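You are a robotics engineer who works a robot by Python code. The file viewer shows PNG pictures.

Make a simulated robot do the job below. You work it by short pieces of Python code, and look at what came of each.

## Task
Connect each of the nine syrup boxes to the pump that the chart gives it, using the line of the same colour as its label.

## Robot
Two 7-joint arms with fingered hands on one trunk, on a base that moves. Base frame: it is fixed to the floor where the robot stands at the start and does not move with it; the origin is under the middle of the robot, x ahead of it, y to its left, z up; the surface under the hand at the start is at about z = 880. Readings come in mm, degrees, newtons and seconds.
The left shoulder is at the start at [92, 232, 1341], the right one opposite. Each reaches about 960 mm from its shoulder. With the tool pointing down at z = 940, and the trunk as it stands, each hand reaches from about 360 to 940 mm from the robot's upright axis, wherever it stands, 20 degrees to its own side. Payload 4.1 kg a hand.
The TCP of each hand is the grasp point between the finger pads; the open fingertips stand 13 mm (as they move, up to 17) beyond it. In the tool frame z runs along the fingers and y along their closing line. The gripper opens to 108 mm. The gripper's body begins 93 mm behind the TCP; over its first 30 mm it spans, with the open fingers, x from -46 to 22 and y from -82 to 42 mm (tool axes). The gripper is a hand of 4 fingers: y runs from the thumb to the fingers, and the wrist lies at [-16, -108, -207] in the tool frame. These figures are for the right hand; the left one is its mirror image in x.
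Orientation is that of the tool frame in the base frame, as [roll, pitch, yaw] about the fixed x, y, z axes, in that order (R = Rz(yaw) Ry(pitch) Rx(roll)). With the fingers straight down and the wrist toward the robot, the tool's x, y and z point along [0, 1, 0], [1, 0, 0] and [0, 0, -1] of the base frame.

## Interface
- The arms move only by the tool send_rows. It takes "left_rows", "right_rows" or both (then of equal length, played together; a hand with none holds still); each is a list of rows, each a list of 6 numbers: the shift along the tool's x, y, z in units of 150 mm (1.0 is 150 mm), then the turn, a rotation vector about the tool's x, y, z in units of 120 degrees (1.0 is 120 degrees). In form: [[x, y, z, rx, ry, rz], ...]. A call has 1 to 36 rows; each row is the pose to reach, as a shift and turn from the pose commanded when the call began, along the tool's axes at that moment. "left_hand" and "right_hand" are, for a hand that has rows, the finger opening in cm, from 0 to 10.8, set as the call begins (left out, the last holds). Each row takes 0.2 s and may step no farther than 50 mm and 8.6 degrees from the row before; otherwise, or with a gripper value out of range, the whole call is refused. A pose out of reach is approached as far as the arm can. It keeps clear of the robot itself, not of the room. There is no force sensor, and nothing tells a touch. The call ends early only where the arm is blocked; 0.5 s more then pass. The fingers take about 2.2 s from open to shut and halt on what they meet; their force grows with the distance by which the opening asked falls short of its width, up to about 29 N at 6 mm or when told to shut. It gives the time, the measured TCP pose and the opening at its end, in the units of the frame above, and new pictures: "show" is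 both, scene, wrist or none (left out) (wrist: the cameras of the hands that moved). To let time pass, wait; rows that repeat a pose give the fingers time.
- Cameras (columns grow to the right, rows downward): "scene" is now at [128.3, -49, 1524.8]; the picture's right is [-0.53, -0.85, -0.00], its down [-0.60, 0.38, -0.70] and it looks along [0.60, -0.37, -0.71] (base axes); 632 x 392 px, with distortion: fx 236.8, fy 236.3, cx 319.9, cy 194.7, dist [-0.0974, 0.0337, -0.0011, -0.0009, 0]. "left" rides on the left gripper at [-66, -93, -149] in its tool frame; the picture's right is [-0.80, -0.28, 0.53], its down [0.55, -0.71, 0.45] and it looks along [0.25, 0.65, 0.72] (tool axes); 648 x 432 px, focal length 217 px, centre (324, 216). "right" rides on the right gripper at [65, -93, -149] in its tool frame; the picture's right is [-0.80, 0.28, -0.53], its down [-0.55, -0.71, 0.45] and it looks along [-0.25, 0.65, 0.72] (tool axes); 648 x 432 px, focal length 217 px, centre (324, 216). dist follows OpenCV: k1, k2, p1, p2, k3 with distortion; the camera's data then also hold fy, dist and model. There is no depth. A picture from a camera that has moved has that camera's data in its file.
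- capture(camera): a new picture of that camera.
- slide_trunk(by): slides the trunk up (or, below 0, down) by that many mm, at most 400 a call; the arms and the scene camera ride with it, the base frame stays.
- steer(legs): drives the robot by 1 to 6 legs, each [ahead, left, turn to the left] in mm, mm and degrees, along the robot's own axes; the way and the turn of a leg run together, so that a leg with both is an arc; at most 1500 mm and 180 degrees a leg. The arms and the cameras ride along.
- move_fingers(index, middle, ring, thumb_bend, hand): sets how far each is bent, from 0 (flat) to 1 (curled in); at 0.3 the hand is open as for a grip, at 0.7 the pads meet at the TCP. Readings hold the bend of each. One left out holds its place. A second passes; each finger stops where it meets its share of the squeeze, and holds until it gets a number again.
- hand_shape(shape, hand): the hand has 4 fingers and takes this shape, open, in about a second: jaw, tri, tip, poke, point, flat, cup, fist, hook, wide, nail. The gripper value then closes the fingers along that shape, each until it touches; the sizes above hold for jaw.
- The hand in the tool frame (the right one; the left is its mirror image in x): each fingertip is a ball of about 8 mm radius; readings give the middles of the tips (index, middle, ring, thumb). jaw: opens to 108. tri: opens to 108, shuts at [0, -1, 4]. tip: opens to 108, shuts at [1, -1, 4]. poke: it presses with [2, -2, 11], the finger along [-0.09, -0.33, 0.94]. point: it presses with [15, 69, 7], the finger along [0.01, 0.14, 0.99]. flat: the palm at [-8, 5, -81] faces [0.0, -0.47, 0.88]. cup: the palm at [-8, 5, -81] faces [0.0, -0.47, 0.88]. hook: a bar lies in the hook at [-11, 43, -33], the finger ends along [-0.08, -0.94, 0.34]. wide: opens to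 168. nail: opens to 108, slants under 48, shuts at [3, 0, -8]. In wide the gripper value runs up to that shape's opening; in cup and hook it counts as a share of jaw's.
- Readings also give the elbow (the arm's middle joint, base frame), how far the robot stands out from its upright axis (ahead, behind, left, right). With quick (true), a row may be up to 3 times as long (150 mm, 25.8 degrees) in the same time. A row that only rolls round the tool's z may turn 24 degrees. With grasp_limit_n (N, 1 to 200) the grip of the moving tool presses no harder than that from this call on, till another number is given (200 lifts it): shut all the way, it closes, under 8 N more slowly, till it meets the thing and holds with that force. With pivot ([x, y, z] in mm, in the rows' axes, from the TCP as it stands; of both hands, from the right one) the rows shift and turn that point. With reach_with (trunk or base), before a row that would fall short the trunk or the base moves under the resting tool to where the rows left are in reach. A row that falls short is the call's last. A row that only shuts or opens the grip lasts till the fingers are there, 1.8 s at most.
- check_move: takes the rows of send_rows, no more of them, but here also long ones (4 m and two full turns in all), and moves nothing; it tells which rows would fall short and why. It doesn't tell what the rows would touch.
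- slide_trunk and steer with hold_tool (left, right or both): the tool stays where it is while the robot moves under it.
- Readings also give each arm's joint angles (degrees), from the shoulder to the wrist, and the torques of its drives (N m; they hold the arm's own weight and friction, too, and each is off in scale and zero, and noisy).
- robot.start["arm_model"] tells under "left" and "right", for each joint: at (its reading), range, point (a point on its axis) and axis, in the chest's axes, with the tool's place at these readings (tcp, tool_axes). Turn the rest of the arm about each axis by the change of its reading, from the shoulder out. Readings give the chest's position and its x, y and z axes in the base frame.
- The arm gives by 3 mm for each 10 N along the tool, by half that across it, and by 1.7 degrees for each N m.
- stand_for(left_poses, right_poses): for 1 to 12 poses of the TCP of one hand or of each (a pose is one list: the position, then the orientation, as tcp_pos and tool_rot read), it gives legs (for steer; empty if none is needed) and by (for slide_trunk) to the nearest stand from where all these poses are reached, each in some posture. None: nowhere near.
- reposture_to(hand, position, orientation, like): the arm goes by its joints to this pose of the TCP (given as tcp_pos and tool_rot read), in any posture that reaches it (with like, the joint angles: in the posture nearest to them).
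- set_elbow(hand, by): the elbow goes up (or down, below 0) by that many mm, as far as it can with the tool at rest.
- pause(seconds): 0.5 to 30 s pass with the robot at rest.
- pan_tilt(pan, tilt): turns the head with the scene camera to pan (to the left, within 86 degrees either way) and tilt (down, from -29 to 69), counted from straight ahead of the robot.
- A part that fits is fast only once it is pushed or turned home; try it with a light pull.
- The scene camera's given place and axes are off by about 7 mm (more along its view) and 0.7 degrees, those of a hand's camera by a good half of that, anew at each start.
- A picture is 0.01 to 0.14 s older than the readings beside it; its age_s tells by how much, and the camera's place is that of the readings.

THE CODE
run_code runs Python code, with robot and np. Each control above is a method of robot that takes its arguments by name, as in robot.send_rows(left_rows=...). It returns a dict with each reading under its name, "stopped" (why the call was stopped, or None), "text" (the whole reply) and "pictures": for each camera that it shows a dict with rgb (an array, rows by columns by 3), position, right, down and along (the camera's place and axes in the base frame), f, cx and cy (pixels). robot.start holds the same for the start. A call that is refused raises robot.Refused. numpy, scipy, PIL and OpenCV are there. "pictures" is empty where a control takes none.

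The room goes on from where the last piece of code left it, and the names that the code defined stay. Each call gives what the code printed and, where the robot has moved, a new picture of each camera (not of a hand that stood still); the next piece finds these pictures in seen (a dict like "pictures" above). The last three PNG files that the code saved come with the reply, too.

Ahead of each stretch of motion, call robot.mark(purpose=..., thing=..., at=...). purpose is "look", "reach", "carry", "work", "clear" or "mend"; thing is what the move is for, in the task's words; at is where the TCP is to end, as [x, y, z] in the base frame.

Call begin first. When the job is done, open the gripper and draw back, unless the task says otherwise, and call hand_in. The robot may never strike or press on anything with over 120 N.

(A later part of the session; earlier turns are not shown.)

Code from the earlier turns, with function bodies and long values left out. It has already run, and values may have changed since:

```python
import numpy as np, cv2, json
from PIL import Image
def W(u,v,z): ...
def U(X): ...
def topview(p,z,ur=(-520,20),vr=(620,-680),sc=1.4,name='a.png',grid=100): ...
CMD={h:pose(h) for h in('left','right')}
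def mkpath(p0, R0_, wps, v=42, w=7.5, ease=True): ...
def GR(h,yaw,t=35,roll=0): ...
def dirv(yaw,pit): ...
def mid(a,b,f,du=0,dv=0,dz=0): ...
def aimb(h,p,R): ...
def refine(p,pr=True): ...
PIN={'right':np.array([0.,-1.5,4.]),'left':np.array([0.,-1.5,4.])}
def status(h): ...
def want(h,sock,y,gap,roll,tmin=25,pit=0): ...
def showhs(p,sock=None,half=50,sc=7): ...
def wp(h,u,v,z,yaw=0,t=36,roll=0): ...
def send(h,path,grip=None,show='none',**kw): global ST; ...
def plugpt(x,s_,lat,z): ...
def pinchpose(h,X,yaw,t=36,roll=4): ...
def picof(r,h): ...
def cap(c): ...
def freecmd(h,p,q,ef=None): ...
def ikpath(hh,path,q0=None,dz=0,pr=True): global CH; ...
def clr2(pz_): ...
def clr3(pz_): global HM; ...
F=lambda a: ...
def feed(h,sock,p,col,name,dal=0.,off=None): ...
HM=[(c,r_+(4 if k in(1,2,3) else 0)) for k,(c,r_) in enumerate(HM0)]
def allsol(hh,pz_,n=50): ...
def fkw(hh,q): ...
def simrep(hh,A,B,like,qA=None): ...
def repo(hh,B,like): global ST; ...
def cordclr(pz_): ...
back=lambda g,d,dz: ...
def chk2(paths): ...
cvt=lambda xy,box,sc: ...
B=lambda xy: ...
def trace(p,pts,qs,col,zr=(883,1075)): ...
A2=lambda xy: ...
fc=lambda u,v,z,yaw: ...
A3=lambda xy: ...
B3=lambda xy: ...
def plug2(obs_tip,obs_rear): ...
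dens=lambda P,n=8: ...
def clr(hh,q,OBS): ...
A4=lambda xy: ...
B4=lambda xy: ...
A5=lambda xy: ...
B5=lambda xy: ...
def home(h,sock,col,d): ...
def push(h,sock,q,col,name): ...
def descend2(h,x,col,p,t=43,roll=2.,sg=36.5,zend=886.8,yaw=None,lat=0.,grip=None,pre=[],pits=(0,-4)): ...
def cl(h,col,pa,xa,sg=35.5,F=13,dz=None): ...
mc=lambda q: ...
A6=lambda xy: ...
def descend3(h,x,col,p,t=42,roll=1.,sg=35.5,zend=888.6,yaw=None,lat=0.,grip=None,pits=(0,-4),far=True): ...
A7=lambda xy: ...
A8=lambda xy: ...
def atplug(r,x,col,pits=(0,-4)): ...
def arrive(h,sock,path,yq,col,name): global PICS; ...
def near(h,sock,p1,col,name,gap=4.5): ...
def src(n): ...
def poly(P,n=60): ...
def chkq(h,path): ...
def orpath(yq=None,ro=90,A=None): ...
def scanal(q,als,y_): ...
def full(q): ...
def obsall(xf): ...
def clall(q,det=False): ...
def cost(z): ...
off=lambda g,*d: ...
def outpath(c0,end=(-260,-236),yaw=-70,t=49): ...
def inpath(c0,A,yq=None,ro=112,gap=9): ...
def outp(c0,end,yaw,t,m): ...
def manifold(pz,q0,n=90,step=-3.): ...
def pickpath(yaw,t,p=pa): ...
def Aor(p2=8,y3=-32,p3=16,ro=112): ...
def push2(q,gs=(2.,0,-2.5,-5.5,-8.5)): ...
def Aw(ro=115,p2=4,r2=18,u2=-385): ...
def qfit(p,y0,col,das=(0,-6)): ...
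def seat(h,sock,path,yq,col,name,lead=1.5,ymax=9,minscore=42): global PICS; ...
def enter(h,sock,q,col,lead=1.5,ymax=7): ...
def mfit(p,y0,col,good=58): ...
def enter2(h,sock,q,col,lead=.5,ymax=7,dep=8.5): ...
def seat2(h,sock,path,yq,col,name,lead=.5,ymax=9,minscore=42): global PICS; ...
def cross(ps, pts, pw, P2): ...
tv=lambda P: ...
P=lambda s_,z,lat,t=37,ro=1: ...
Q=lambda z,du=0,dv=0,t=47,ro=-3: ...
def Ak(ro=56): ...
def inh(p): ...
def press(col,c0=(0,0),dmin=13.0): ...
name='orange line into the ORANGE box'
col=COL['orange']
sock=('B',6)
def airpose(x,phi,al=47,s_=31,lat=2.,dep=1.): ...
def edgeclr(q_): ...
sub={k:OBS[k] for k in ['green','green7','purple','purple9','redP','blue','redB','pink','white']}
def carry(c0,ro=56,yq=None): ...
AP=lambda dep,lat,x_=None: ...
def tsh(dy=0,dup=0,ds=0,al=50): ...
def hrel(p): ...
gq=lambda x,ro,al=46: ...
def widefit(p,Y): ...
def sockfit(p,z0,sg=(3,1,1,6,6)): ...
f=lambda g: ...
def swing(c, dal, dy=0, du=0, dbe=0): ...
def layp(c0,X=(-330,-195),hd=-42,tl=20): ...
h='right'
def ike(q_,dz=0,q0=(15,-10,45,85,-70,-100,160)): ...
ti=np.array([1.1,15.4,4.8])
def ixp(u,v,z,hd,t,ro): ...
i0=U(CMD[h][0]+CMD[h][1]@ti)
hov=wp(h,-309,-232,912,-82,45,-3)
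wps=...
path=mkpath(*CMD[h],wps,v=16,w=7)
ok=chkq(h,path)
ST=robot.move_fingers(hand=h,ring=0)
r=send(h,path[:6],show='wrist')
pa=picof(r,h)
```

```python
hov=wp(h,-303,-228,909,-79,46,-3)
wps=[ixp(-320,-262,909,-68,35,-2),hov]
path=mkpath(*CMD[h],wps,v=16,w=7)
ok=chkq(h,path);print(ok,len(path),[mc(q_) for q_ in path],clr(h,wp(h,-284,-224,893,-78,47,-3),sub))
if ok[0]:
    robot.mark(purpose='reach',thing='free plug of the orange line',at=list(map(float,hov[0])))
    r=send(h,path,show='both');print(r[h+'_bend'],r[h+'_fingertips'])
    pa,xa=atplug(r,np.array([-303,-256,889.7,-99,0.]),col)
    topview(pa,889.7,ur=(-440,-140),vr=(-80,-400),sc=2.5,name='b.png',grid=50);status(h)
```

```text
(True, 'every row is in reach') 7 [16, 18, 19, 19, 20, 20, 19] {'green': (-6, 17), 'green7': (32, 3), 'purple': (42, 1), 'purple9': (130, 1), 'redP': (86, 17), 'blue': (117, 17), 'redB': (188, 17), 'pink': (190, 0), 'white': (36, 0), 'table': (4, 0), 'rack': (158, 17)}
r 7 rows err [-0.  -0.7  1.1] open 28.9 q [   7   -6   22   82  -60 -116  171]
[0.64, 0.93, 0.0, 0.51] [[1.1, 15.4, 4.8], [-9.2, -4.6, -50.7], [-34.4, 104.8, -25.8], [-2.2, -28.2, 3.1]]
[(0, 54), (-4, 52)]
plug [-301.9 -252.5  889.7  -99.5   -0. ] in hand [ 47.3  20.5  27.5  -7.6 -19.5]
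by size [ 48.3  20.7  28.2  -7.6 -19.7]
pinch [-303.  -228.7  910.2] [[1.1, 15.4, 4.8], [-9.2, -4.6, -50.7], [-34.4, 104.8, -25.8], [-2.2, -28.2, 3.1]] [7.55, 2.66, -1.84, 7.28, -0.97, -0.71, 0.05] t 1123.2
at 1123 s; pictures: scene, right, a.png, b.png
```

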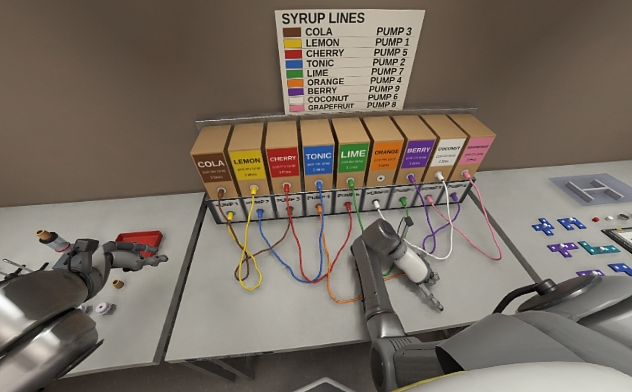

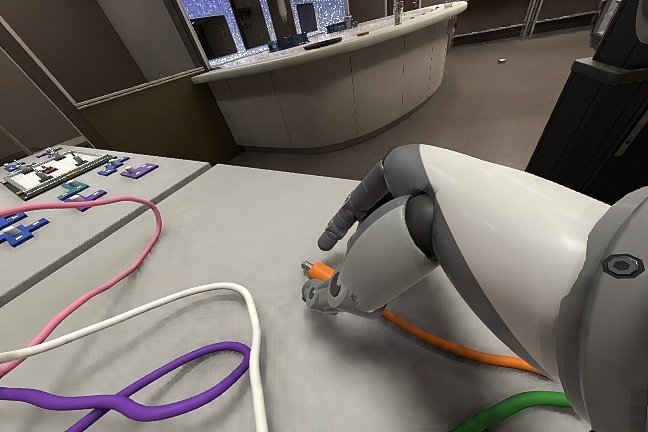

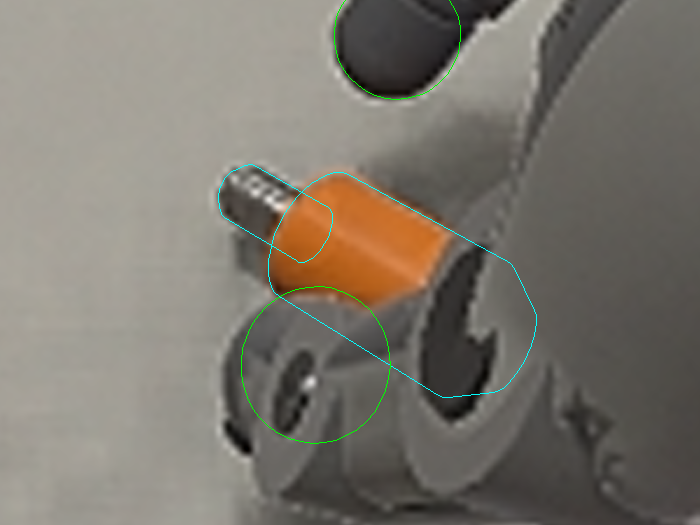

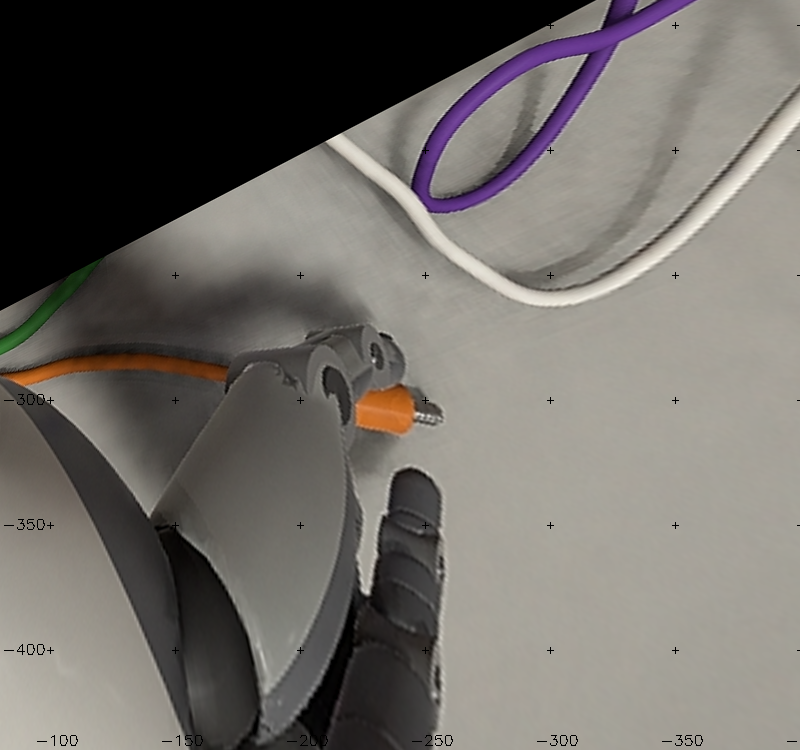

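```python
d=dirv(xa[3],0);l=np.array([-d[1],d[0],0])
Xi=U(W(*xa[:3])-d*28.5-l*19.0);print(Xi)
q1=freecmd(h,pa,ixp(Xi[0],Xi[1],894.0,-78,47,-3))
q2=freecmd(h,pa,ixp(Xi[0]+21,Xi[1]+0.5,893.5,-77,47,-3))
qm=mid(CMD[h],q1,.55) if False else None
path=mkpath(*CMD[h],[q1],v=9)+mkpath(*q1,[q2],v=8)
ok=chkq(h,path);print(ok,len(path),[mc(q_) for q_ in path])
if ok[0]:
    robot.mark(purpose='reach',thing='free plug of the orange line',at=list(map(float,q2[0])))
    r=send(h,path,show='both');print(r[h+'_bend'],r[h+'_fingertips'])
    pa,xa=atplug(r,np.array([-278,-253,889.7,-85,0.]),col)
    topview(pa,889.7,ur=(-440,-140),vr=(-80,-400),sc=2.5,name='b.png',grid=50);status(h)
```

```text
[-315.9 -221.2  889.7]
(True, 'every row is in reach') 9 [15, 7, 1, -2, -3, -6, -9, -11, -12]
r 9 rows err [-1.2 -0.2  0.3] open 29.0 q [  12   -8   27   74  -65 -110  173]
[0.64, 0.93, 0.0, 0.51] [[1.1, 15.4, 4.8], [-9.2, -4.6, -50.7], [-34.4, 104.8, -25.8], [-2.2, -28.2, 3.1]]
[(0, 71), (-4, 68)]
plug [-281.3 -250.4  889.8  -94.4    0. ] in hand [48.3 17.  35.7 -2.7 -4.1]
by size [49.2 17.1 34.1 -3.9 -1.4]
pinch [-280.7 -217.3  892.7] [[1.1, 15.4, 4.8], [-9.2, -4.6, -50.7], [-34.4, 104.8, -25.8], [-2.2, -28.2, 3.1]] [7.72, 2.19, -1.41, 7.36, -0.94, -0.54, 0.14] t 1125.5
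at 1126 s; pictures: scene, right, a.png, b.png
```

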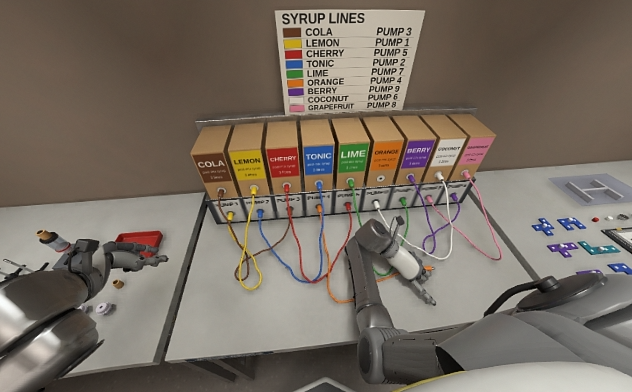

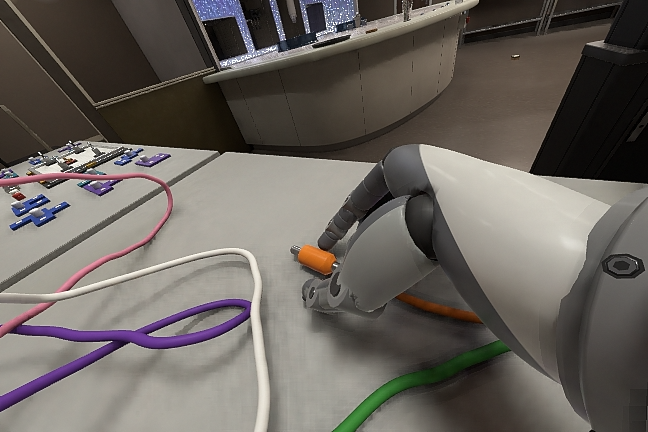

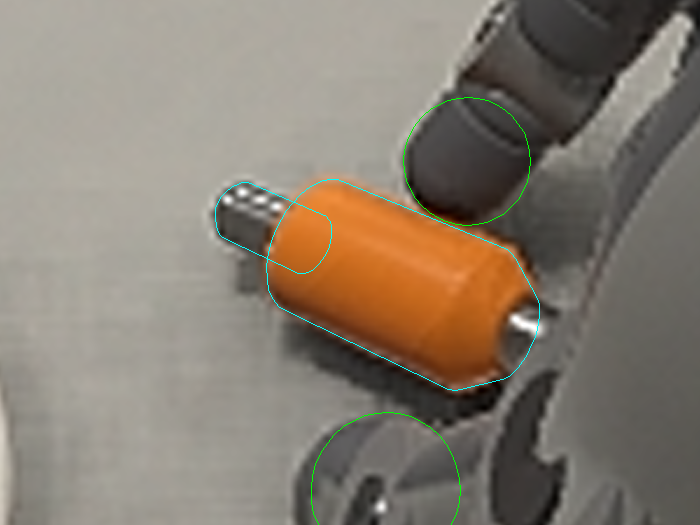

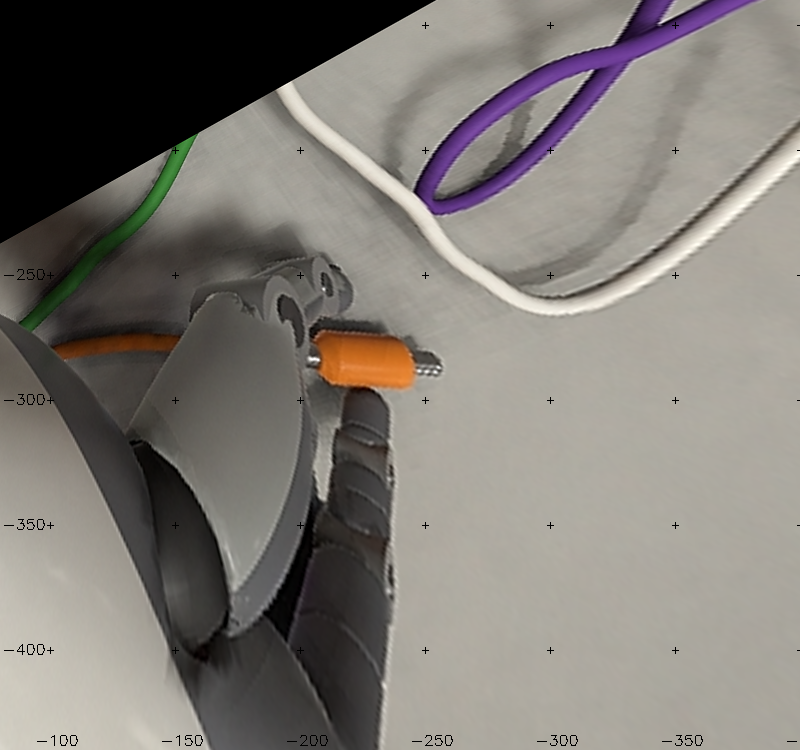

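```python
Xp=U(plugpt(xa,31,0,893));print(Xp)
for t in (36,39,42,44):
    for hd in (-88,-91,-94):
        print(t,hd,[(ro,float(ike(wp(h,Xp[0],Xp[1],893,hd,t,ro))[0]),int(chkq(h,mkpath(*CMD[h],[wp(h,Xp[0],Xp[1],893,hd,t,ro)],v=10,w=4))[0]),clr(h,wp(h,Xp[0],Xp[1],893,hd,t,ro),sub)['green']) for ro in (-7,-3,1)],ike(wp(h,Xp[0],Xp[1],893,hd,t,-3))[1])
print(HM[14:])
```

```text
[-278.9 -219.5  893. ]
36 -88 [(-7, 0.0, 1, (27, 17)), (-3, 0.0, 1, (32, 17)), (1, 0.0, 1, (38, 17))] [38, -16, 76, 71, -87, -95, 163]
36 -91 [(-7, 0.0, 1, (33, 17)), (-3, 0.0, 1, (36, 17)), (1, 0.0, 1, (41, 17))] [39, -15, 79, 69, -88, -96, 165]
36 -94 [(-7, 0.0, 1, (39, 17)), (-3, 0.0, 1, (41, 17)), (1, 0.0, 1, (45, 17))] [41, -13, 81, 67, -89, -97, 167]
39 -88 [(-7, 0.0, 1, (16, 17)), (-3, 0.0, 1, (21, 17)), (1, 0.0, 1, (27, 17))] [36, -16, 73, 70, -88, -95, 166]
39 -91 [(-7, 0.0, 1, (22, 17)), (-3, 0.0, 1, (26, 17)), (1, 0.0, 1, (30, 17))] [38, -15, 76, 68, -88, -96, 168]
39 -94 [(-7, 1.1, 1, (29, 17)), (-3, 1.8, 1, (31, 17)), (1, 2.7, 0, (34, 17))] [40, -14, 79, 66, -89, -97, 170]
42 -88 [(-7, 0.0, 1, (7, 17)), (-3, 0.0, 1, (11, 17)), (1, 0.0, 0, (17, 17))] [34, -16, 70, 68, -88, -96, 169]
42 -91 [(-7, 6.2, 1, (13, 17)), (-3, 7.9, 0, (15, 17)), (1, 9.7, 0, (20, 17))] [36, -15, 73, 67, -89, -97, 170]
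42 -94 [(-7, 17.2, 1, (20, 17)), (-3, 18.8, 0, (21, 17)), (1, 20.7, 0, (24, 17))] [38, -14, 76, 65, -89, -98, 170]
44 -88 [(-7, 6.5, 1, (0, 17)), (-3, 8.8, 0, (4, 17)), (1, 11.3, 0, (10, 17))] [33, -16, 69, 68, -88, -97, 170]
44 -91 [(-7, 17.1, 0, (7, 17)), (-3, 19.4, 0, (9, 17)), (1, 21.8, 0, (13, 17))] [35, -15, 72, 66, -89, -97, 170]
44 -94 [(-7, 28.0, 0, (14, 17)), (-3, 30.2, 0, (15, 17)), (1, 32.7, 0, (17, 17))] [37, -14, 75, 64, -89, -98, 170]
[((-40, 30, -75), 12), ((-12, -20, -120), 36), ((-14, -60, -160), 42), ((-16, -108, -207), 50), ((65, -93, -149), 28), ((25, -77, -155), 14)]
at 1126 s; pictures: scene
```

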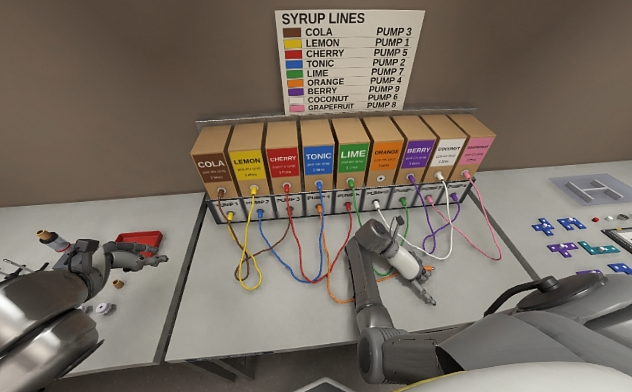

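```python
q1=freecmd(h,pa,pinchpose(h,plugpt(xa,31,-1.2,893.5),-91,40,-4))
path=mkpath(*CMD[h],[q1],v=8,w=3.5)
ok=chkq(h,path);print(ok,len(path),[mc(q_) for q_ in path],U(q1[0]+q1[1]@PIN[h]))
if ok[0]:
    robot.mark(purpose='reach',thing='free plug of the orange line',at=list(map(float,q1[0])))
    r=send(h,path,show='both');print(r[h+'_bend'],r[h+'_fingertips'])
    pa,xa=atplug(r,xa,col);status(h)
```

```text
(True, 'every row is in reach') 7 [-11, -8, -2, 2, 2, 2, 2] [-281.2 -221.1  891.7]
r 7 rows err [ 0.6 -1.2  0.4] open 26.9 q [  23   -8   44   69  -65 -114  173]
[0.64, 0.93, 0.0, 0.54] [[1.1, 15.4, 4.8], [-9.2, -4.6, -50.7], [-34.4, 104.8, -25.8], [-2.1, -27.6, 1.9]]
[(0, 83), (-4, 78)]
plug [-281.  -250.8  889.7  -93.8   -0.1] in hand [40.4  2.4 31.4 -3.3 -2.8]
by size [41.9  3.1 31.  -3.9 -1.8]
pinch [-280.6 -222.3  892.1] [[1.1, 15.4, 4.8], [-9.2, -4.6, -50.7], [-34.4, 104.8, -25.8], [-2.1, -27.6, 1.9]] [9.68, 3.15, -2.61, 6.47, -0.96, -0.83, 0.04] t 1127.4
at 1127 s; pictures: scene, right, a.png
```

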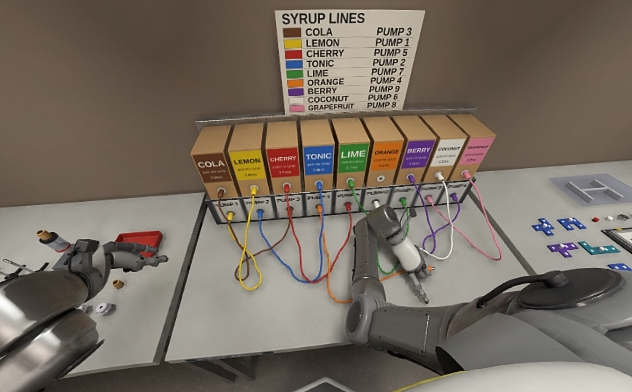

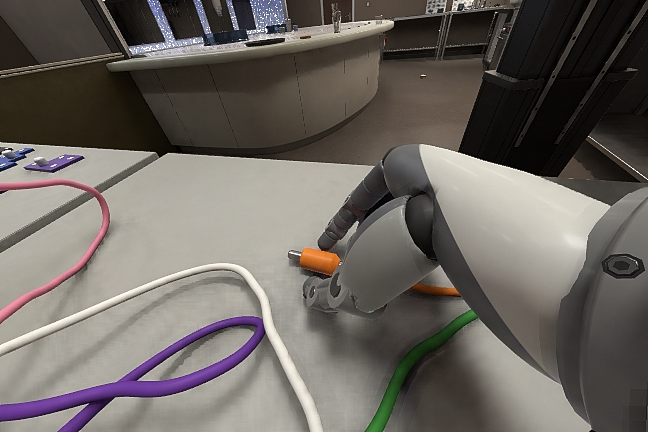

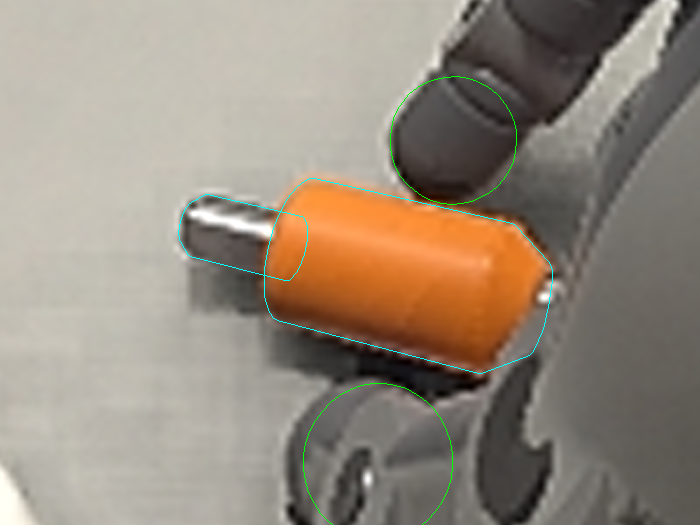

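```python
ST=robot.move_fingers(hand=h,thumb_bend=.62);print(ST[h+'_bend'],ST[h+'_fingertips'])
c=tsh(dy=-1.5);c2=(c[0]+np.array([0,0,-4.5]),c[1]);c1=((CMD[h][0]+c2[0])/2,c[1])
ok=chkq(h,[c1,c2]);print(ok)
if ok[0]:
    r=send(h,[c1,c2],grasp_limit_n=12,show='wrist');print(r[h+'_bend'],r[h+'_fingertips'])
    pa,xa=atplug(r,xa,col);status(h);pa['y']=pa['yy'];print('hrel',hrel(pa))
```

```text
[0.64, 0.93, 0.0, 0.61] [[1.1, 15.4, 4.8], [-9.2, -4.6, -50.7], [-34.4, 104.8, -25.8], [-1.0, -20.1, 3.0]]
(True, 'every row is in reach')
r 2 rows err [ 2.2 -1.4  3.8] open 17.1 q [  24   -9   47   68  -68 -111  173]
[0.63, 0.93, 0.0, 0.62] [[1.1, 15.4, 4.8], [-9.2, -4.6, -50.7], [-34.4, 104.8, -25.8], [-0.2, -17.3, 2.4]]
[(0, 74), (-4, 56)]
plug [-280.1 -250.3  889.7  -92.6    0. ] in hand [40.6  1.3 31.2 -1.3 -1.1]
by size [39.9  0.6 32.   0.1 -3.1]
pinch [-277.5 -222.5  890.9] [[1.1, 15.4, 4.8], [-9.2, -4.6, -50.7], [-34.4, 104.8, -25.8], [-0.2, -17.3, 2.4]] [8.32, 1.8, -1.74, 5.29, 0.17, -0.66, -0.17] t 1129.2
hrel -1.7
at 1129 s; pictures: scene, right, a.png
```

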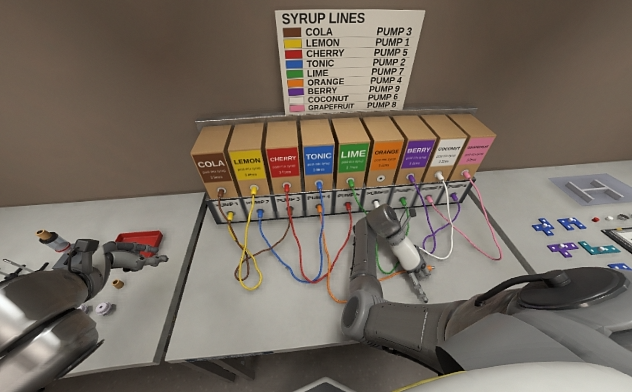

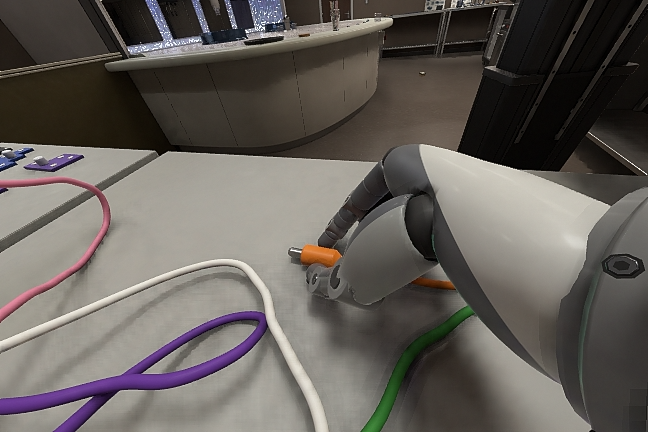

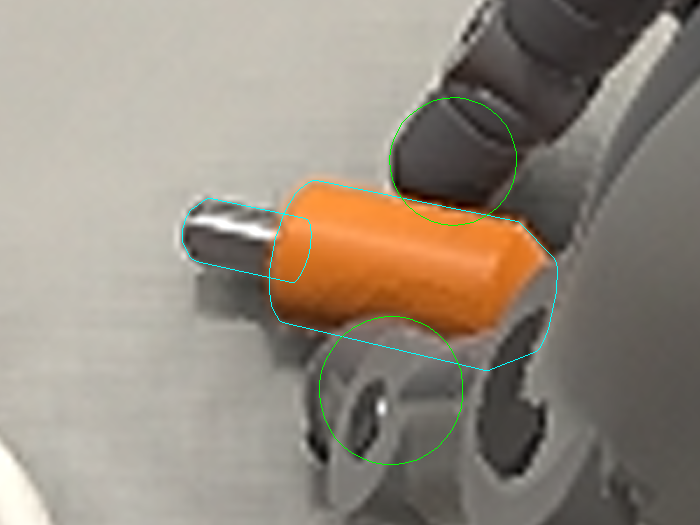

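```python
ST=robot.move_fingers(hand=h,thumb_bend=.69);print(ST[h+'_bend'],ST[h+'_fingertips'])
pb=cap(h);refine(pb,False);mfit(pb,pa['yy'],col);print(pb['y'],pb['score'],'hrel',hrel(pb));status(h)
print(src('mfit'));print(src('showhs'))
```

```text
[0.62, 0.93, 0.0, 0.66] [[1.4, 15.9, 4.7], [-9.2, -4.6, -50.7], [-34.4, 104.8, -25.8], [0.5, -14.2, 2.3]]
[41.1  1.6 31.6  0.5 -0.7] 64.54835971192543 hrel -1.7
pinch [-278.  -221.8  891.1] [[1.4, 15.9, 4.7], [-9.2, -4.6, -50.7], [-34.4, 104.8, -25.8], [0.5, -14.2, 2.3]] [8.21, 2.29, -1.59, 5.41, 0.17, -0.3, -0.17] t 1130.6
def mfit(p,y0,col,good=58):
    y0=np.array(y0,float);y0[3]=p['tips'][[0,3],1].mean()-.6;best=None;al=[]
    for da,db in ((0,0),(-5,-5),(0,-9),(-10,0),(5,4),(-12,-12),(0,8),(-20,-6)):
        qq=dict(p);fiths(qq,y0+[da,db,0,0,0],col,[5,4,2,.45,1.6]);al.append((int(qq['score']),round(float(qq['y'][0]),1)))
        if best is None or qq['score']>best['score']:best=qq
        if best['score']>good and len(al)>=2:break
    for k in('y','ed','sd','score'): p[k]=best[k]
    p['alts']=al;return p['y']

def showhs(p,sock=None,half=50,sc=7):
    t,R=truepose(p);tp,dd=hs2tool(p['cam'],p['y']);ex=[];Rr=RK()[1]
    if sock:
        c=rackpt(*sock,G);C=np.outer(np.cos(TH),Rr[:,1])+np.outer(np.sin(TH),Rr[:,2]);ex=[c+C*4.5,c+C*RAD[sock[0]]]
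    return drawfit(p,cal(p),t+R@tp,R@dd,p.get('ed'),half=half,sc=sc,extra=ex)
at 1131 s; pictures: scene
```

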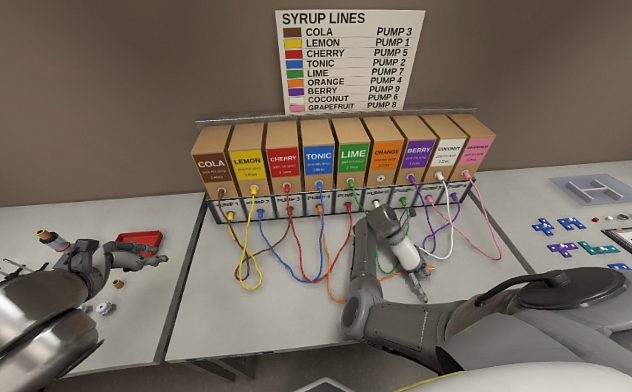

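```python
c0=U(CMD[h][0]+CMD[h][1]@PIN[h]);print(c0)
tgt=wp(h,c0[0]+2,c0[1]+4,915,-88,42.5,-1)
path=mkpath(*CMD[h],[tgt],v=11,w=3)
ok=chkq(h,path);print(ok,len(path),[mc(q_) for q_ in path],ike(tgt))
if ok[0]:
    robot.mark(purpose='carry',thing=name,at=list(map(float,tgt[0])))
    r=send(h,path,grasp_limit_n=17,show='wrist');print(r[h+'_bend'],r[h+'_fingertips'])
    pc=picof(r,h);refine(pc,False);mfit(pc,pb['y'],col);print(pc['y'],pc['score'],'hrel',hrel(pc));status(h)
    Image.fromarray(showhs(pc,half=70,sc=6)).save('a.png')
```

```text
[-279.7 -221.1  887.1]
(True, 'every row is in reach') 5 [1, 8, 17, 21, 22] (np.float64(0.0), [35, -18, 70, 74, -88, -96, 167])
r 5 rows err [ 0.8 -0.8  1.9] open 15.5 q [  19   -9   37   76  -65 -115  171]
[0.62, 0.93, 0.0, 0.71] [[-0.1, 16.1, 5.0], [-9.2, -4.6, -50.7], [-34.4, 104.8, -25.8], [0.0, -13.9, 5.8]]
[34.6  5.1 32.4  0.4 -3.1] 65.22990022987487 hrel -1.9
pinch [-276.9 -217.9  916.9] [[-0.1, 16.1, 5.0], [-9.2, -4.6, -50.7], [-34.4, 104.8, -25.8], [0.0, -13.9, 5.8]] [9.76, 3.12, -2.27, 7.2, -1.01, -0.55, 0.17] t 1132.0
at 1132 s; pictures: scene, right, a.png
```

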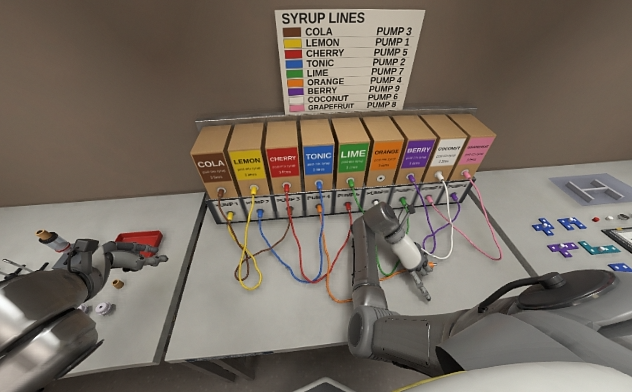

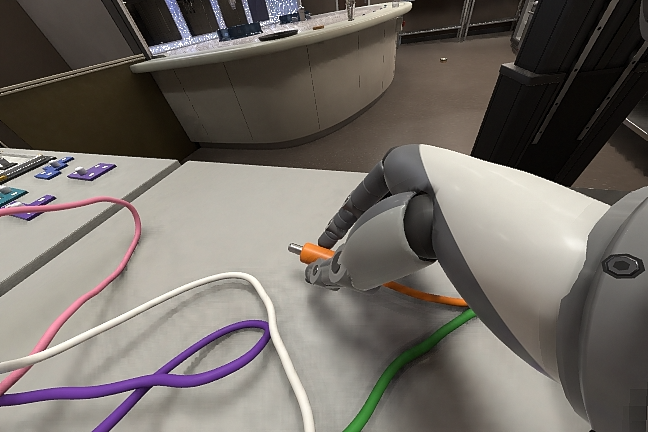

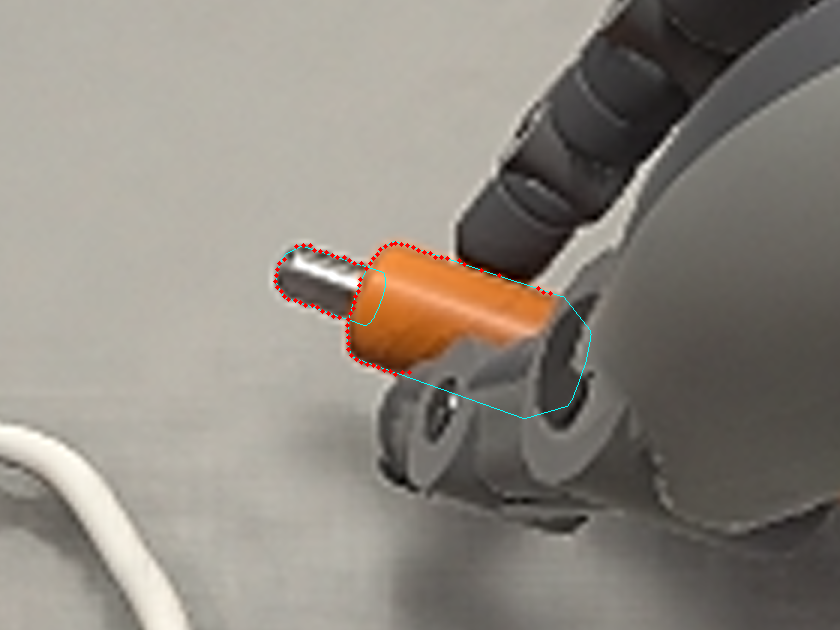

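```python
seenid=set();rec=[]
def walk(o,nm,dep=0):
    if isinstance(o,dict):
        if 'tips' in o and 'rgb' in o and o.get('cam')=='right' and id(o) not in seenid:
            seenid.add(id(o));rec.append((o.get('t',0),nm,o))
        elif dep<2:
            for k,v in list(o.items())[:60]: walk(v,f'{nm}[{k}]',dep+1)
    elif isinstance(o,(list,tuple)) and dep<2 and len(o)<200:
        for i,v in enumerate(o): walk(v,f'{nm}[{i}]',dep+1)
for k,v in list(globals().items()):
    if k not in('rec','__builtins__'): walk(v,k)
rec.sort(key=lambda a:a[0])
for t,nm,o in rec:
    if t>850:
        print(round(t,1),nm,'y',np.round(o['y'],1) if 'y' in o else None,'ring',o['tips'][2],'ix',o['tips'][0],'th',o['tips'][3],'at',np.round(U(o['tool'][0])))
```

```text
933.7 p_ y [22.8  4.8 26.5 -1.5  1.6] ring [-27.3  -2.   -7.3] ix [ 0.  14.2  4.7] th [  0.9 -16.6   1.5] at [ -28. -453. 1061.]
933.8 p y [27.5  8.4 27.  -1.5  1.8] ring [-27.3  -2.   -7.3] ix [ 0.  14.2  4.7] th [  0.9 -16.6   1.5] at [ -28. -453. 1061.]
1018.9 out[0][1] y [49.8 21.7 34.4  3.8 -7.8] ring [-26.5   0.5  -5.8] ix [ 0.  19.   4.7] th [ -0.2 -12.2   4.4] at [-322. -311.  927.]
1018.9 out[1][1] y [49.8 21.6 33.8  3.4 -7. ] ring [-26.5   0.5  -5.8] ix [ 0.  19.   4.7] th [ -0.2 -12.2   4.4] at [-322. -311.  927.]
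1018.9 out[2][1] y [50.2 21.3 34.2  3.7 -7.4] ring [-26.5   0.5  -5.8] ix [ 0.  19.   4.7] th [ -0.2 -12.2   4.4] at [-322. -311.  927.]
1018.9 out[3][1] y [50.2 21.6 34.2  3.6 -7.3] ring [-26.5   0.5  -5.8] ix [ 0.  19.   4.7] th [ -0.2 -12.2   4.4] at [-322. -311.  927.]
1018.9 out[4][1] y [72.  30.1 40.6  1.7 -4.9] ring [-26.5   0.5  -5.8] ix [ 0.  19.   4.7] th [ -0.2 -12.2   4.4] at [-322. -311.  927.]
1018.9 out[5][1] y [62.1 29.1 37.9  2.5 -7. ] ring [-26.5   0.5  -5.8] ix [ 0.  19.   4.7] th [ -0.2 -12.2   4.4] at [-322. -311.  927.]
1018.9 out[6][1] y [ 54.   21.1  37.6   5.  -10.3] ring [-26.5   0.5  -5.8] ix [ 0.  19.   4.7] th [ -0.2 -12.2   4.4] at [-322. -311.  927.]
1018.9 out[7][1] y [53.7 28.1 36.2  3.2 -8.6] ring [-26.5   0.5  -5.8] ix [ 0.  19.   4.7] th [ -0.2 -12.2   4.4] at [-322. -311.  927.]
1018.9 out[8][1] y [61.5 23.  39.8  4.1 -8.9] ring [-26.5   0.5  -5.8] ix [ 0.  19.   4.7] th [ -0.2 -12.2   4.4] at [-322. -311.  927.]
1018.9 out[9][1] y [68.  25.  40.3  2.9 -6.1] ring [-26.5   0.5  -5.8] ix [ 0.  19.   4.7] th [ -0.2 -12.2   4.4] at [-322. -311.  927.]
1018.9 out[10][1] y [62.1 24.1 41.8  3.6 -6.8] ring [-26.5   0.5  -5.8] ix [ 0.  19.   4.7] th [ -0.2 -12.2   4.4] at [-322. -311.  927.]
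1018.9 out[11][1] y [52.4 29.4 36.3  3.3 -9.1] ring [-26.5   0.5  -5.8] ix [ 0.  19.   4.7] th [ -0.2 -12.2   4.4] at [-322. -311.  927.]
1018.9 out[12][1] y [45.5 19.7 39.2  3.2 -4.4] ring [-26.5   0.5  -5.8] ix [ 0.  19.   4.7] th [ -0.2 -12.2   4.4] at [-322. -311.  927.]
1018.9 out[13][1] y [45.  15.2 38.3  3.1 -3.7] ring [-26.5   0.5  -5.8] ix [ 0.  19.   4.7] th [ -0.2 -12.2   4.4] at [-322. -311.  927.]
1018.9 out[14][1] y [60.9 23.5 41.4  4.1 -6.7] ring [-26.5   0.5  -5.8] ix [ 0.  19.   4.7] th [ -0.2 -12.2   4.4] at [-322. -311.  927.]
1018.9 out[15][1] y [70.7 23.5 39.6  3.2 -4.9] ring [-26.5   0.5  -5.8] ix [ 0.  19.   4.7] th [ -0.2 -12.2   4.4] at [-322. -311.  927.]
1018.9 out[16][1] y [63.6 31.6 42.7  2.  -5.7] ring [-26.5   0.5  -5.8] ix [ 0.  19.   4.7] th [ -0.2 -12.2   4.4] at [-322. -311.  927.]
1018.9 out[17][1] y [41.9 28.5 39.9  3.1 -5.5] ring [-26.5   0.5  -5.8] ix [ 0.  19.   4.7] th [ -0.2 -12.2   4.4] at [-322. -311.  927.]
1054.9 p4 y None ring [-27.6  -3.8 -70.9] ix [ 1.4 13.4  4.3] th [  0.2 -13.8   2.8] at [ -23. -339. 1061.]
1057.3 p5 y None ring [-27.3  -7.1 -60.7] ix [ 0.8 24.1  5. ] th [ -1.5 -23.7   2.6] at [ -34. -360. 1079.]
1076.6 ph y None ring [-27.5   9.4 -22.5] ix [ 1.4 14.2  4.4] th [ -2.6 -32.1   2.7] at [-561.  -72.  807.]
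1085.3 Rb y [49.8 -0.3 32.8  3.3  3.2] ring [-27.3  -7.9 -11.8] ix [-0.5 18.7  4.8] th [  0.5 -11.    4.7] at [-531.  -95.  771.]
1091.7 PICS[0] y [24.8 -7.8 31.9  2.1  2.5] ring [-27.7  -7.5 -14.4] ix [ 1.1 15.4  4.8] th [  1.2 -10.    3.6] at [ -44. -108. 1062.]
1091.8 p2_ y None ring [-27.7  -7.5 -14.4] ix [ 1.1 15.4  4.8] th [  1.2 -10.    3.6] at [ -43. -108. 1061.]
1091.8 o2_[0][1] y [32.  -0.6 34.3  5.7 17.4] ring [-27.7  -7.5 -14.4] ix [ 1.1 15.4  4.8] th [  1.2 -10.    3.6] at [ -43. -108. 1061.]
1091.8 o2_[1][1] y [35.4  0.2 33.2  6.  17.2] ring [-27.7  -7.5 -14.4] ix [ 1.1 15.4  4.8] th [  1.2 -10.    3.6] at [ -43. -108. 1061.]
1093.7 q3 y [30.7 -1.3 34.7  5.7 17.2] ring [-27.7  -7.5 -14.4] ix [ 1.1 15.4  4.8] th [ 0.3 -9.1  3.9] at [ -35.  -93. 1054.]
1094.6 q4 y [30.3 -1.5 34.8  5.7 17.2] ring [-27.7  -7.5 -14.4] ix [ 1.1 15.4  4.8] th [ 0.3 -9.1  3.9] at [ -33.  -91. 1053.]
1095.9 q5 y [38.   0.3 32.   6.6 16. ] ring [-27.7  -7.5 -14.4] ix [ 1.1 15.4  4.8] th [ 0.3 -9.1  3.9] at [ -27.  -91. 1052.]
1098.6 q6 y None ring [-27.7  -7.5 -14.4] ix [ 1.1 15.4  4.8] th [ -2. -27.   3.] at [ -26. -105. 1058.]
1098.6 q7 y [36.2  3.1 27.4  4.4 17.3] ring [-27.7  -7.5 -14.4] ix [ 1.1 15.4  4.8] th [ -2. -27.   3.] at [ -26. -105. 1058.]
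1101.9 o_[0][1] y [27.6 -2.8 30.7  4.8 17.1] ring [-27.7  -7.5 -14.4] ix [ 1.1 15.4  4.8] th [ -0.2 -13.4   3.6] at [ -35.  -99. 1058.]
1101.9 o_[1][1] y [27.5 -2.9 30.8  5.1 16.8] ring [-27.7  -7.5 -14.4] ix [ 1.1 15.4  4.8] th [ -0.2 -13.4   3.6] at [ -35.  -99. 1058.]
1101.9 o_[2][1] y [31.2 -1.5 30.   6.4 14.8] ring [-27.7  -7.5 -14.4] ix [ 1.1 15.4  4.8] th [ -0.2 -13.4   3.6] at [ -35.  -99. 1058.]
1103.0 qq y [27.9 -3.  30.4  4.6 17.2] ring [-27.7  -7.5 -14.4] ix [ 1.1 15.4  4.8] th [ -0.2 -13.4   3.6] at [ -34.  -98. 1055.]
1103.0 q9 y [27.9 -3.  30.4  4.6 17.2] ring [-27.7  -7.5 -14.4] ix [ 1.1 15.4  4.8] th [ -0.2 -13.4   3.6] at [ -34.  -98. 1055.]
1104.4 qa y None ring [-27.7  -7.5 -14.4] ix [ 1.1 15.4  4.8] th [ -0.2 -13.4   3.6] at [ -25.  -97. 1055.]
1108.3 qb y None ring [-27.7  -7.5 -14.4] ix [ 1.1 15.4  4.8] th [ -2.  -27.    3.3] at [ -20. -111. 1057.]
1113.2 pw y None ring [-27.7  -7.5 -14.4] ix [ 1.1 15.4  4.8] th [-0.3 -8.6  3.3] at [-330. -201.  906.]
1113.3 pr y None ring [-27.7  -7.5 -14.4] ix [ 1.1 15.4  4.8] th [-0.3 -8.6  3.3] at [-330. -201.  906.]
1129.1 pa y [40.6  1.3 31.2 -1.3 -1.1] ring [-34.4 104.8 -25.8] ix [ 1.1 15.4  4.8] th [ -0.2 -17.3   2.4] at [-280. -217.  894.]
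1130.6 pb y [41.1  1.6 31.6  0.5 -0.7] ring [-34.4 104.8 -25.8] ix [ 1.4 15.9  4.7] th [  0.5 -14.2   2.3] at [-278. -217.  894.]
1131.9 r[pictures][right] y [34.6  5.1 32.4  0.4 -3.1] ring [-34.4 104.8 -25.8] ix [-0.1 16.1  5. ] th [  0.  -13.9   5.8] at [-279. -213.  919.]
at 1132 s; pictures: none, as the robot has not moved
```

```python
for k in range(3):
    ST=robot.move_fingers(hand=h,ring=.72);print(ST[h+'_bend'],ST[h+'_fingertips'])
    if ST[h+'_fingertips'][2][1]<6: break
pd_=cap(h);refine(pd_,False);mfit(pd_,pc['y'],col);print(pd_['y'],pd_['score'],'hrel',hrel(pd_));status(h)
Image.fromarray(showhs(pd_,half=70,sc=6)).save('a.png')
```

```text
[0.62, 0.93, 0.22, 0.71] [[-0.1, 16.1, 5.0], [-9.2, -4.6, -50.7], [-31.2, 74.5, -3.7], [0.0, -13.9, 5.8]]
[0.62, 0.93, 0.48, 0.71] [[-0.1, 16.1, 5.0], [-9.2, -4.6, -50.7], [-28.9, 36.2, 3.6], [0.0, -13.9, 5.8]]
[0.62, 0.93, 0.68, 0.7] [[-0.1, 16.1, 5.0], [-9.2, -4.6, -50.7], [-27.8, 11.7, -1.4], [0.0, -13.9, 5.8]]
[34.   5.4 32.6  0.7 -3.6] 71.69703324295298 hrel -2.4
pinch [-276.7 -217.7  916.7] [[-0.1, 16.1, 5.0], [-9.2, -4.6, -50.7], [-27.8, 11.7, -1.4], [0.0, -13.9, 5.8]] [9.65, 2.66, -2.4, 7.76, -0.98, -0.69, 0.21] t 1135.4
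at 1135 s; pictures: scene, a.png
```

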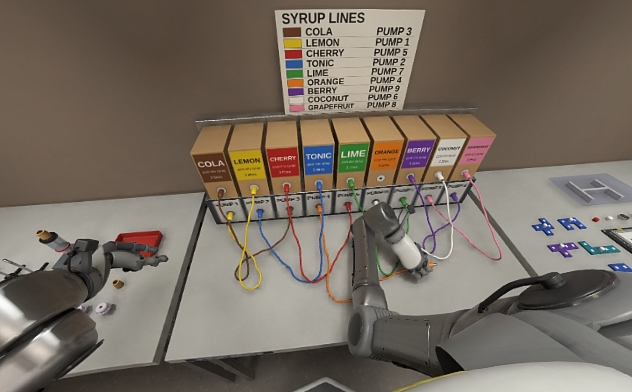

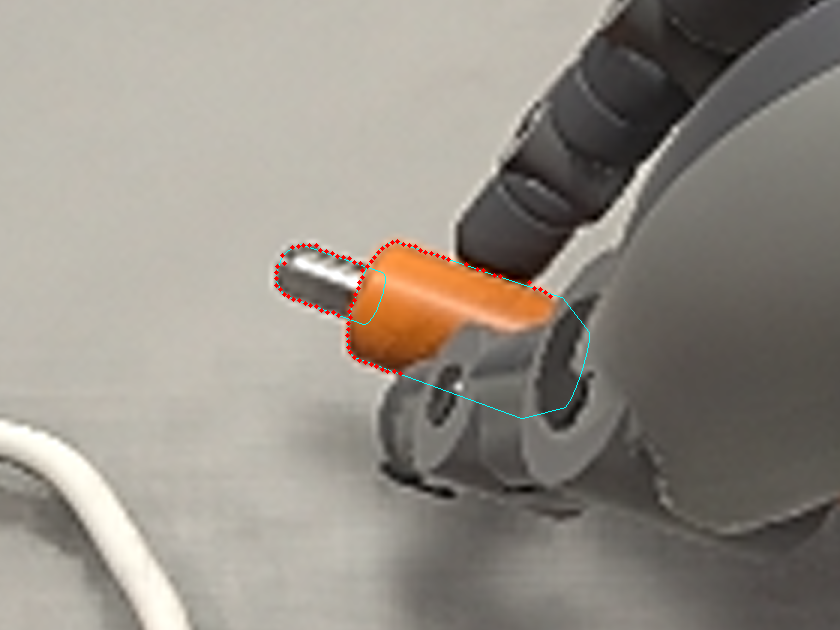

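```python
ST=robot.move_fingers(hand=h,ring=.725);print(ST[h+'_bend'],ST[h+'_fingertips'])
pe=cap(h);refine(pe,False);mfit(pe,pd_['y'],col);print(pe['y'],pe['score'],'hrel',hrel(pe));status(h)
Image.fromarray(showhs(pe,half=70,sc=6)).save('a.png')
```

```text
[0.62, 0.93, 0.71, 0.7] [[-0.1, 16.1, 5.0], [-9.2, -4.6, -50.7], [-26.8, 4.2, -2.7], [0.0, -13.9, 5.8]]
[35.8  8.9 32.9  0.7 -4.7] 58.38307694504737 hrel -3.5
pinch [-276.7 -217.7  916.7] [[-0.1, 16.1, 5.0], [-9.2, -4.6, -50.7], [-26.8, 4.2, -2.7], [0.0, -13.9, 5.8]] [9.88, 3.03, -2.43, 7.63, -1.05, -0.53, 0.13] t 1136.3
at 1136 s; pictures: scene, a.png
```

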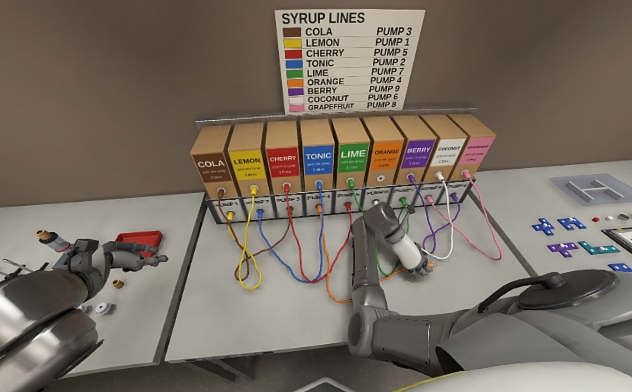

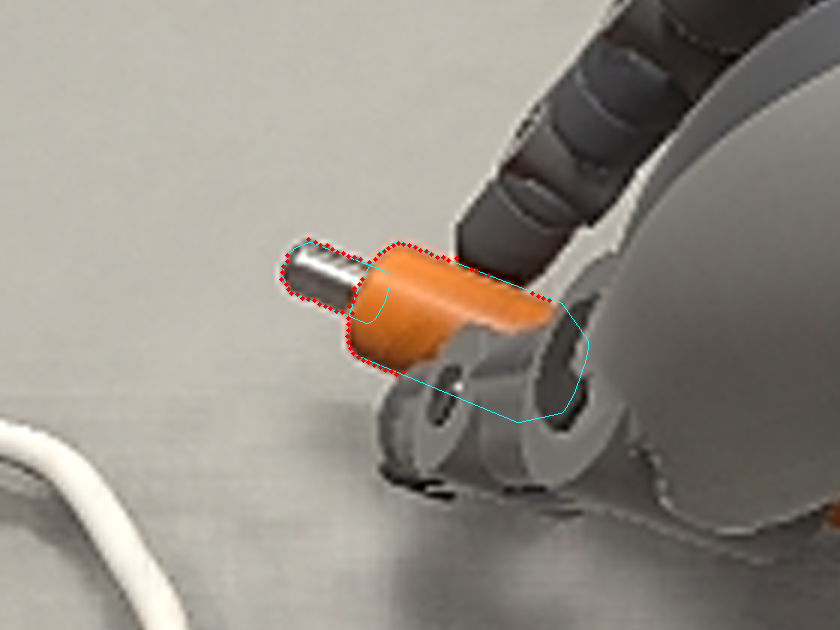

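```python
yq=np.array([34.,8.,32.7,.7,-3.5])
def carry2(ro=58):
    W_=[wp(h,-273,-206,944,-73,42,10),wp(h,-256,-178,988,-52,43,30),wp(h,-218,-146,1030,-29,43,ro-10),wp(h,-160,-122,1056,-11,40,ro)]
    W_+=[aimb(h,*want(h,sock,yq,55,ro)),aimb(h,*want(h,sock,yq,10,ro))]
    return mkpath(*CMD[h],W_,v=44,w=8.2)
for ro in (50,58,66,74):
    path=carry2(ro);print(ro,len(path),chkq(h,path),[mc(q_) for q_ in path]);ikpath(h,path)
    print(clr(h,aimb(h,*want(h,sock,yq,-8,ro)),sub))
```

```text
50 17 (True, 'every row is in reach') [29, 39, 50, 60, 70, 81, 92, 106, 113, 118, 118, 107, 90, 69, 48, 36, 31]
max err 7 bad rows [1, 2, 3, 4] min margin 2 last [10, 22, 17, 110, 26, -92, 120]
{'green': (92, 0), 'green7': (118, 7), 'purple': (31, 8), 'purple9': (170, 14), 'redP': (155, 5), 'blue': (202, 0), 'redB': (313, 0), 'pink': (192, 8), 'white': (95, 5), 'table': (157, 5), 'rack': (13, 5)}
58 18 (True, 'every row is in reach') [29, 39, 49, 59, 69, 79, 89, 100, 108, 112, 116, 116, 105, 88, 67, 42, 31, 29]
max err 8 bad rows [1, 2, 3, 4] min margin 2 last [7, 27, 16, 110, 38, -86, 125]
{'green': (95, 0), 'green7': (112, 7), 'purple': (26, 9), 'purple9': (164, 14), 'redP': (152, 5), 'blue': (205, 0), 'redB': (316, 0), 'pink': (184, 8), 'white': (93, 5), 'table': (155, 5), 'rack': (13, 5)}
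66 19 (True, 'every row is in reach') [28, 39, 49, 59, 69, 79, 88, 96, 104, 107, 110, 114, 114, 106, 87, 64, 39, 28, 21]
max err 8 bad rows [1, 2, 3, 4] min margin 2 last [5, 30, 16, 108, 47, -80, 128]
{'green': (99, 0), 'green7': (106, 7), 'purple': (15, 9), 'purple9': (159, 14), 'redP': (149, 5), 'blue': (208, 0), 'redB': (319, 0), 'pink': (179, 8), 'white': (91, 5), 'table': (150, 14), 'rack': (13, 5)}
74 19 (True, 'every row is in reach') [29, 39, 50, 61, 71, 82, 90, 97, 103, 105, 107, 111, 113, 110, 91, 65, 39, 20, 13]
max err 7 bad rows [1, 2, 3, 4] min margin 2 last [3, 33, 16, 106, 57, -75, 129]
{'green': (102, 0), 'green7': (99, 8), 'purple': (8, 9), 'purple9': (156, 14), 'redP': (146, 5), 'blue': (212, 0), 'redB': (322, 0), 'pink': (171, 9), 'white': (87, 6), 'table': (142, 14), 'rack': (13, 5)}
at 1136 s; pictures: scene
```

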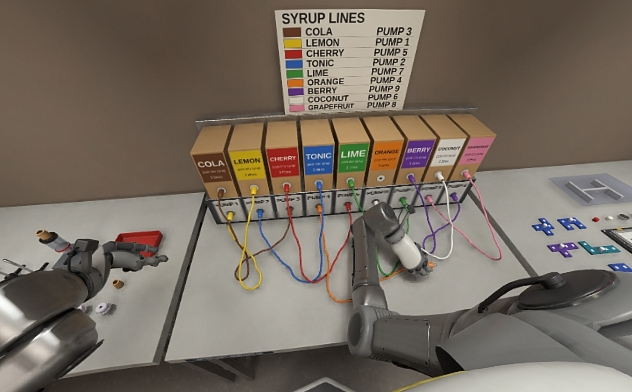

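```python
ro=62
W_=[wp(h,-273,-206,944,-71,40,7),wp(h,-256,-178,988,-49,41,29),wp(h,-218,-146,1030,-27,42,ro-11),wp(h,-160,-122,1056,-11,40,ro)]
path=mkpath(*CMD[h],W_,v=44,w=8.2);ok=chkq(h,path);print(len(path),ok);ikpath(h,path)
if ok[0]:
    robot.mark(purpose='carry',thing=name,at=list(map(float,aimb(h,*want(h,sock,yq,10,ro))[0])))
    r=send(h,path,show='both');print(r[h+'_bend'],r[h+'_fingertips'])
    pf=picof(r,h);refine(pf,False);mfit(pf,yq,col);print(pf['y'],pf['score'],pf['alts'],'hrel',hrel(pf));status(h)
    Image.fromarray(showhs(pf,half=70,sc=6)).save('a.png')
```

```text
15 (True, 'every row is in reach')
max err 6 bad rows [2, 3, 4] min margin 2 last [0, 4, 26, 130, 18, -99, 131]
r 15 rows err [ 0.1 -0.   1.1] open 15.3 q [ -8  14  17 132  23 -92 144]
[0.62, 0.93, 0.71, 0.7] [[-0.1, 16.1, 5.0], [-9.2, -4.6, -50.7], [-26.8, 4.2, -2.7], [0.0, -13.9, 5.8]]
[33.3  9.4 32.9  0.5 -4.9] 76.47372108424541 [(76, 33.3), (69, 33.3)] hrel -3.7
pinch [-159.9 -122.  1057.1] [[-0.1, 16.1, 5.0], [-9.2, -4.6, -50.7], [-26.8, 4.2, -2.7], [0.0, -13.9, 5.8]] [4.11, 6.25, 1.11, 8.47, -0.43, 0.67, 0.05] t 1139.8
at 1140 s; pictures: scene, right, a.png
```

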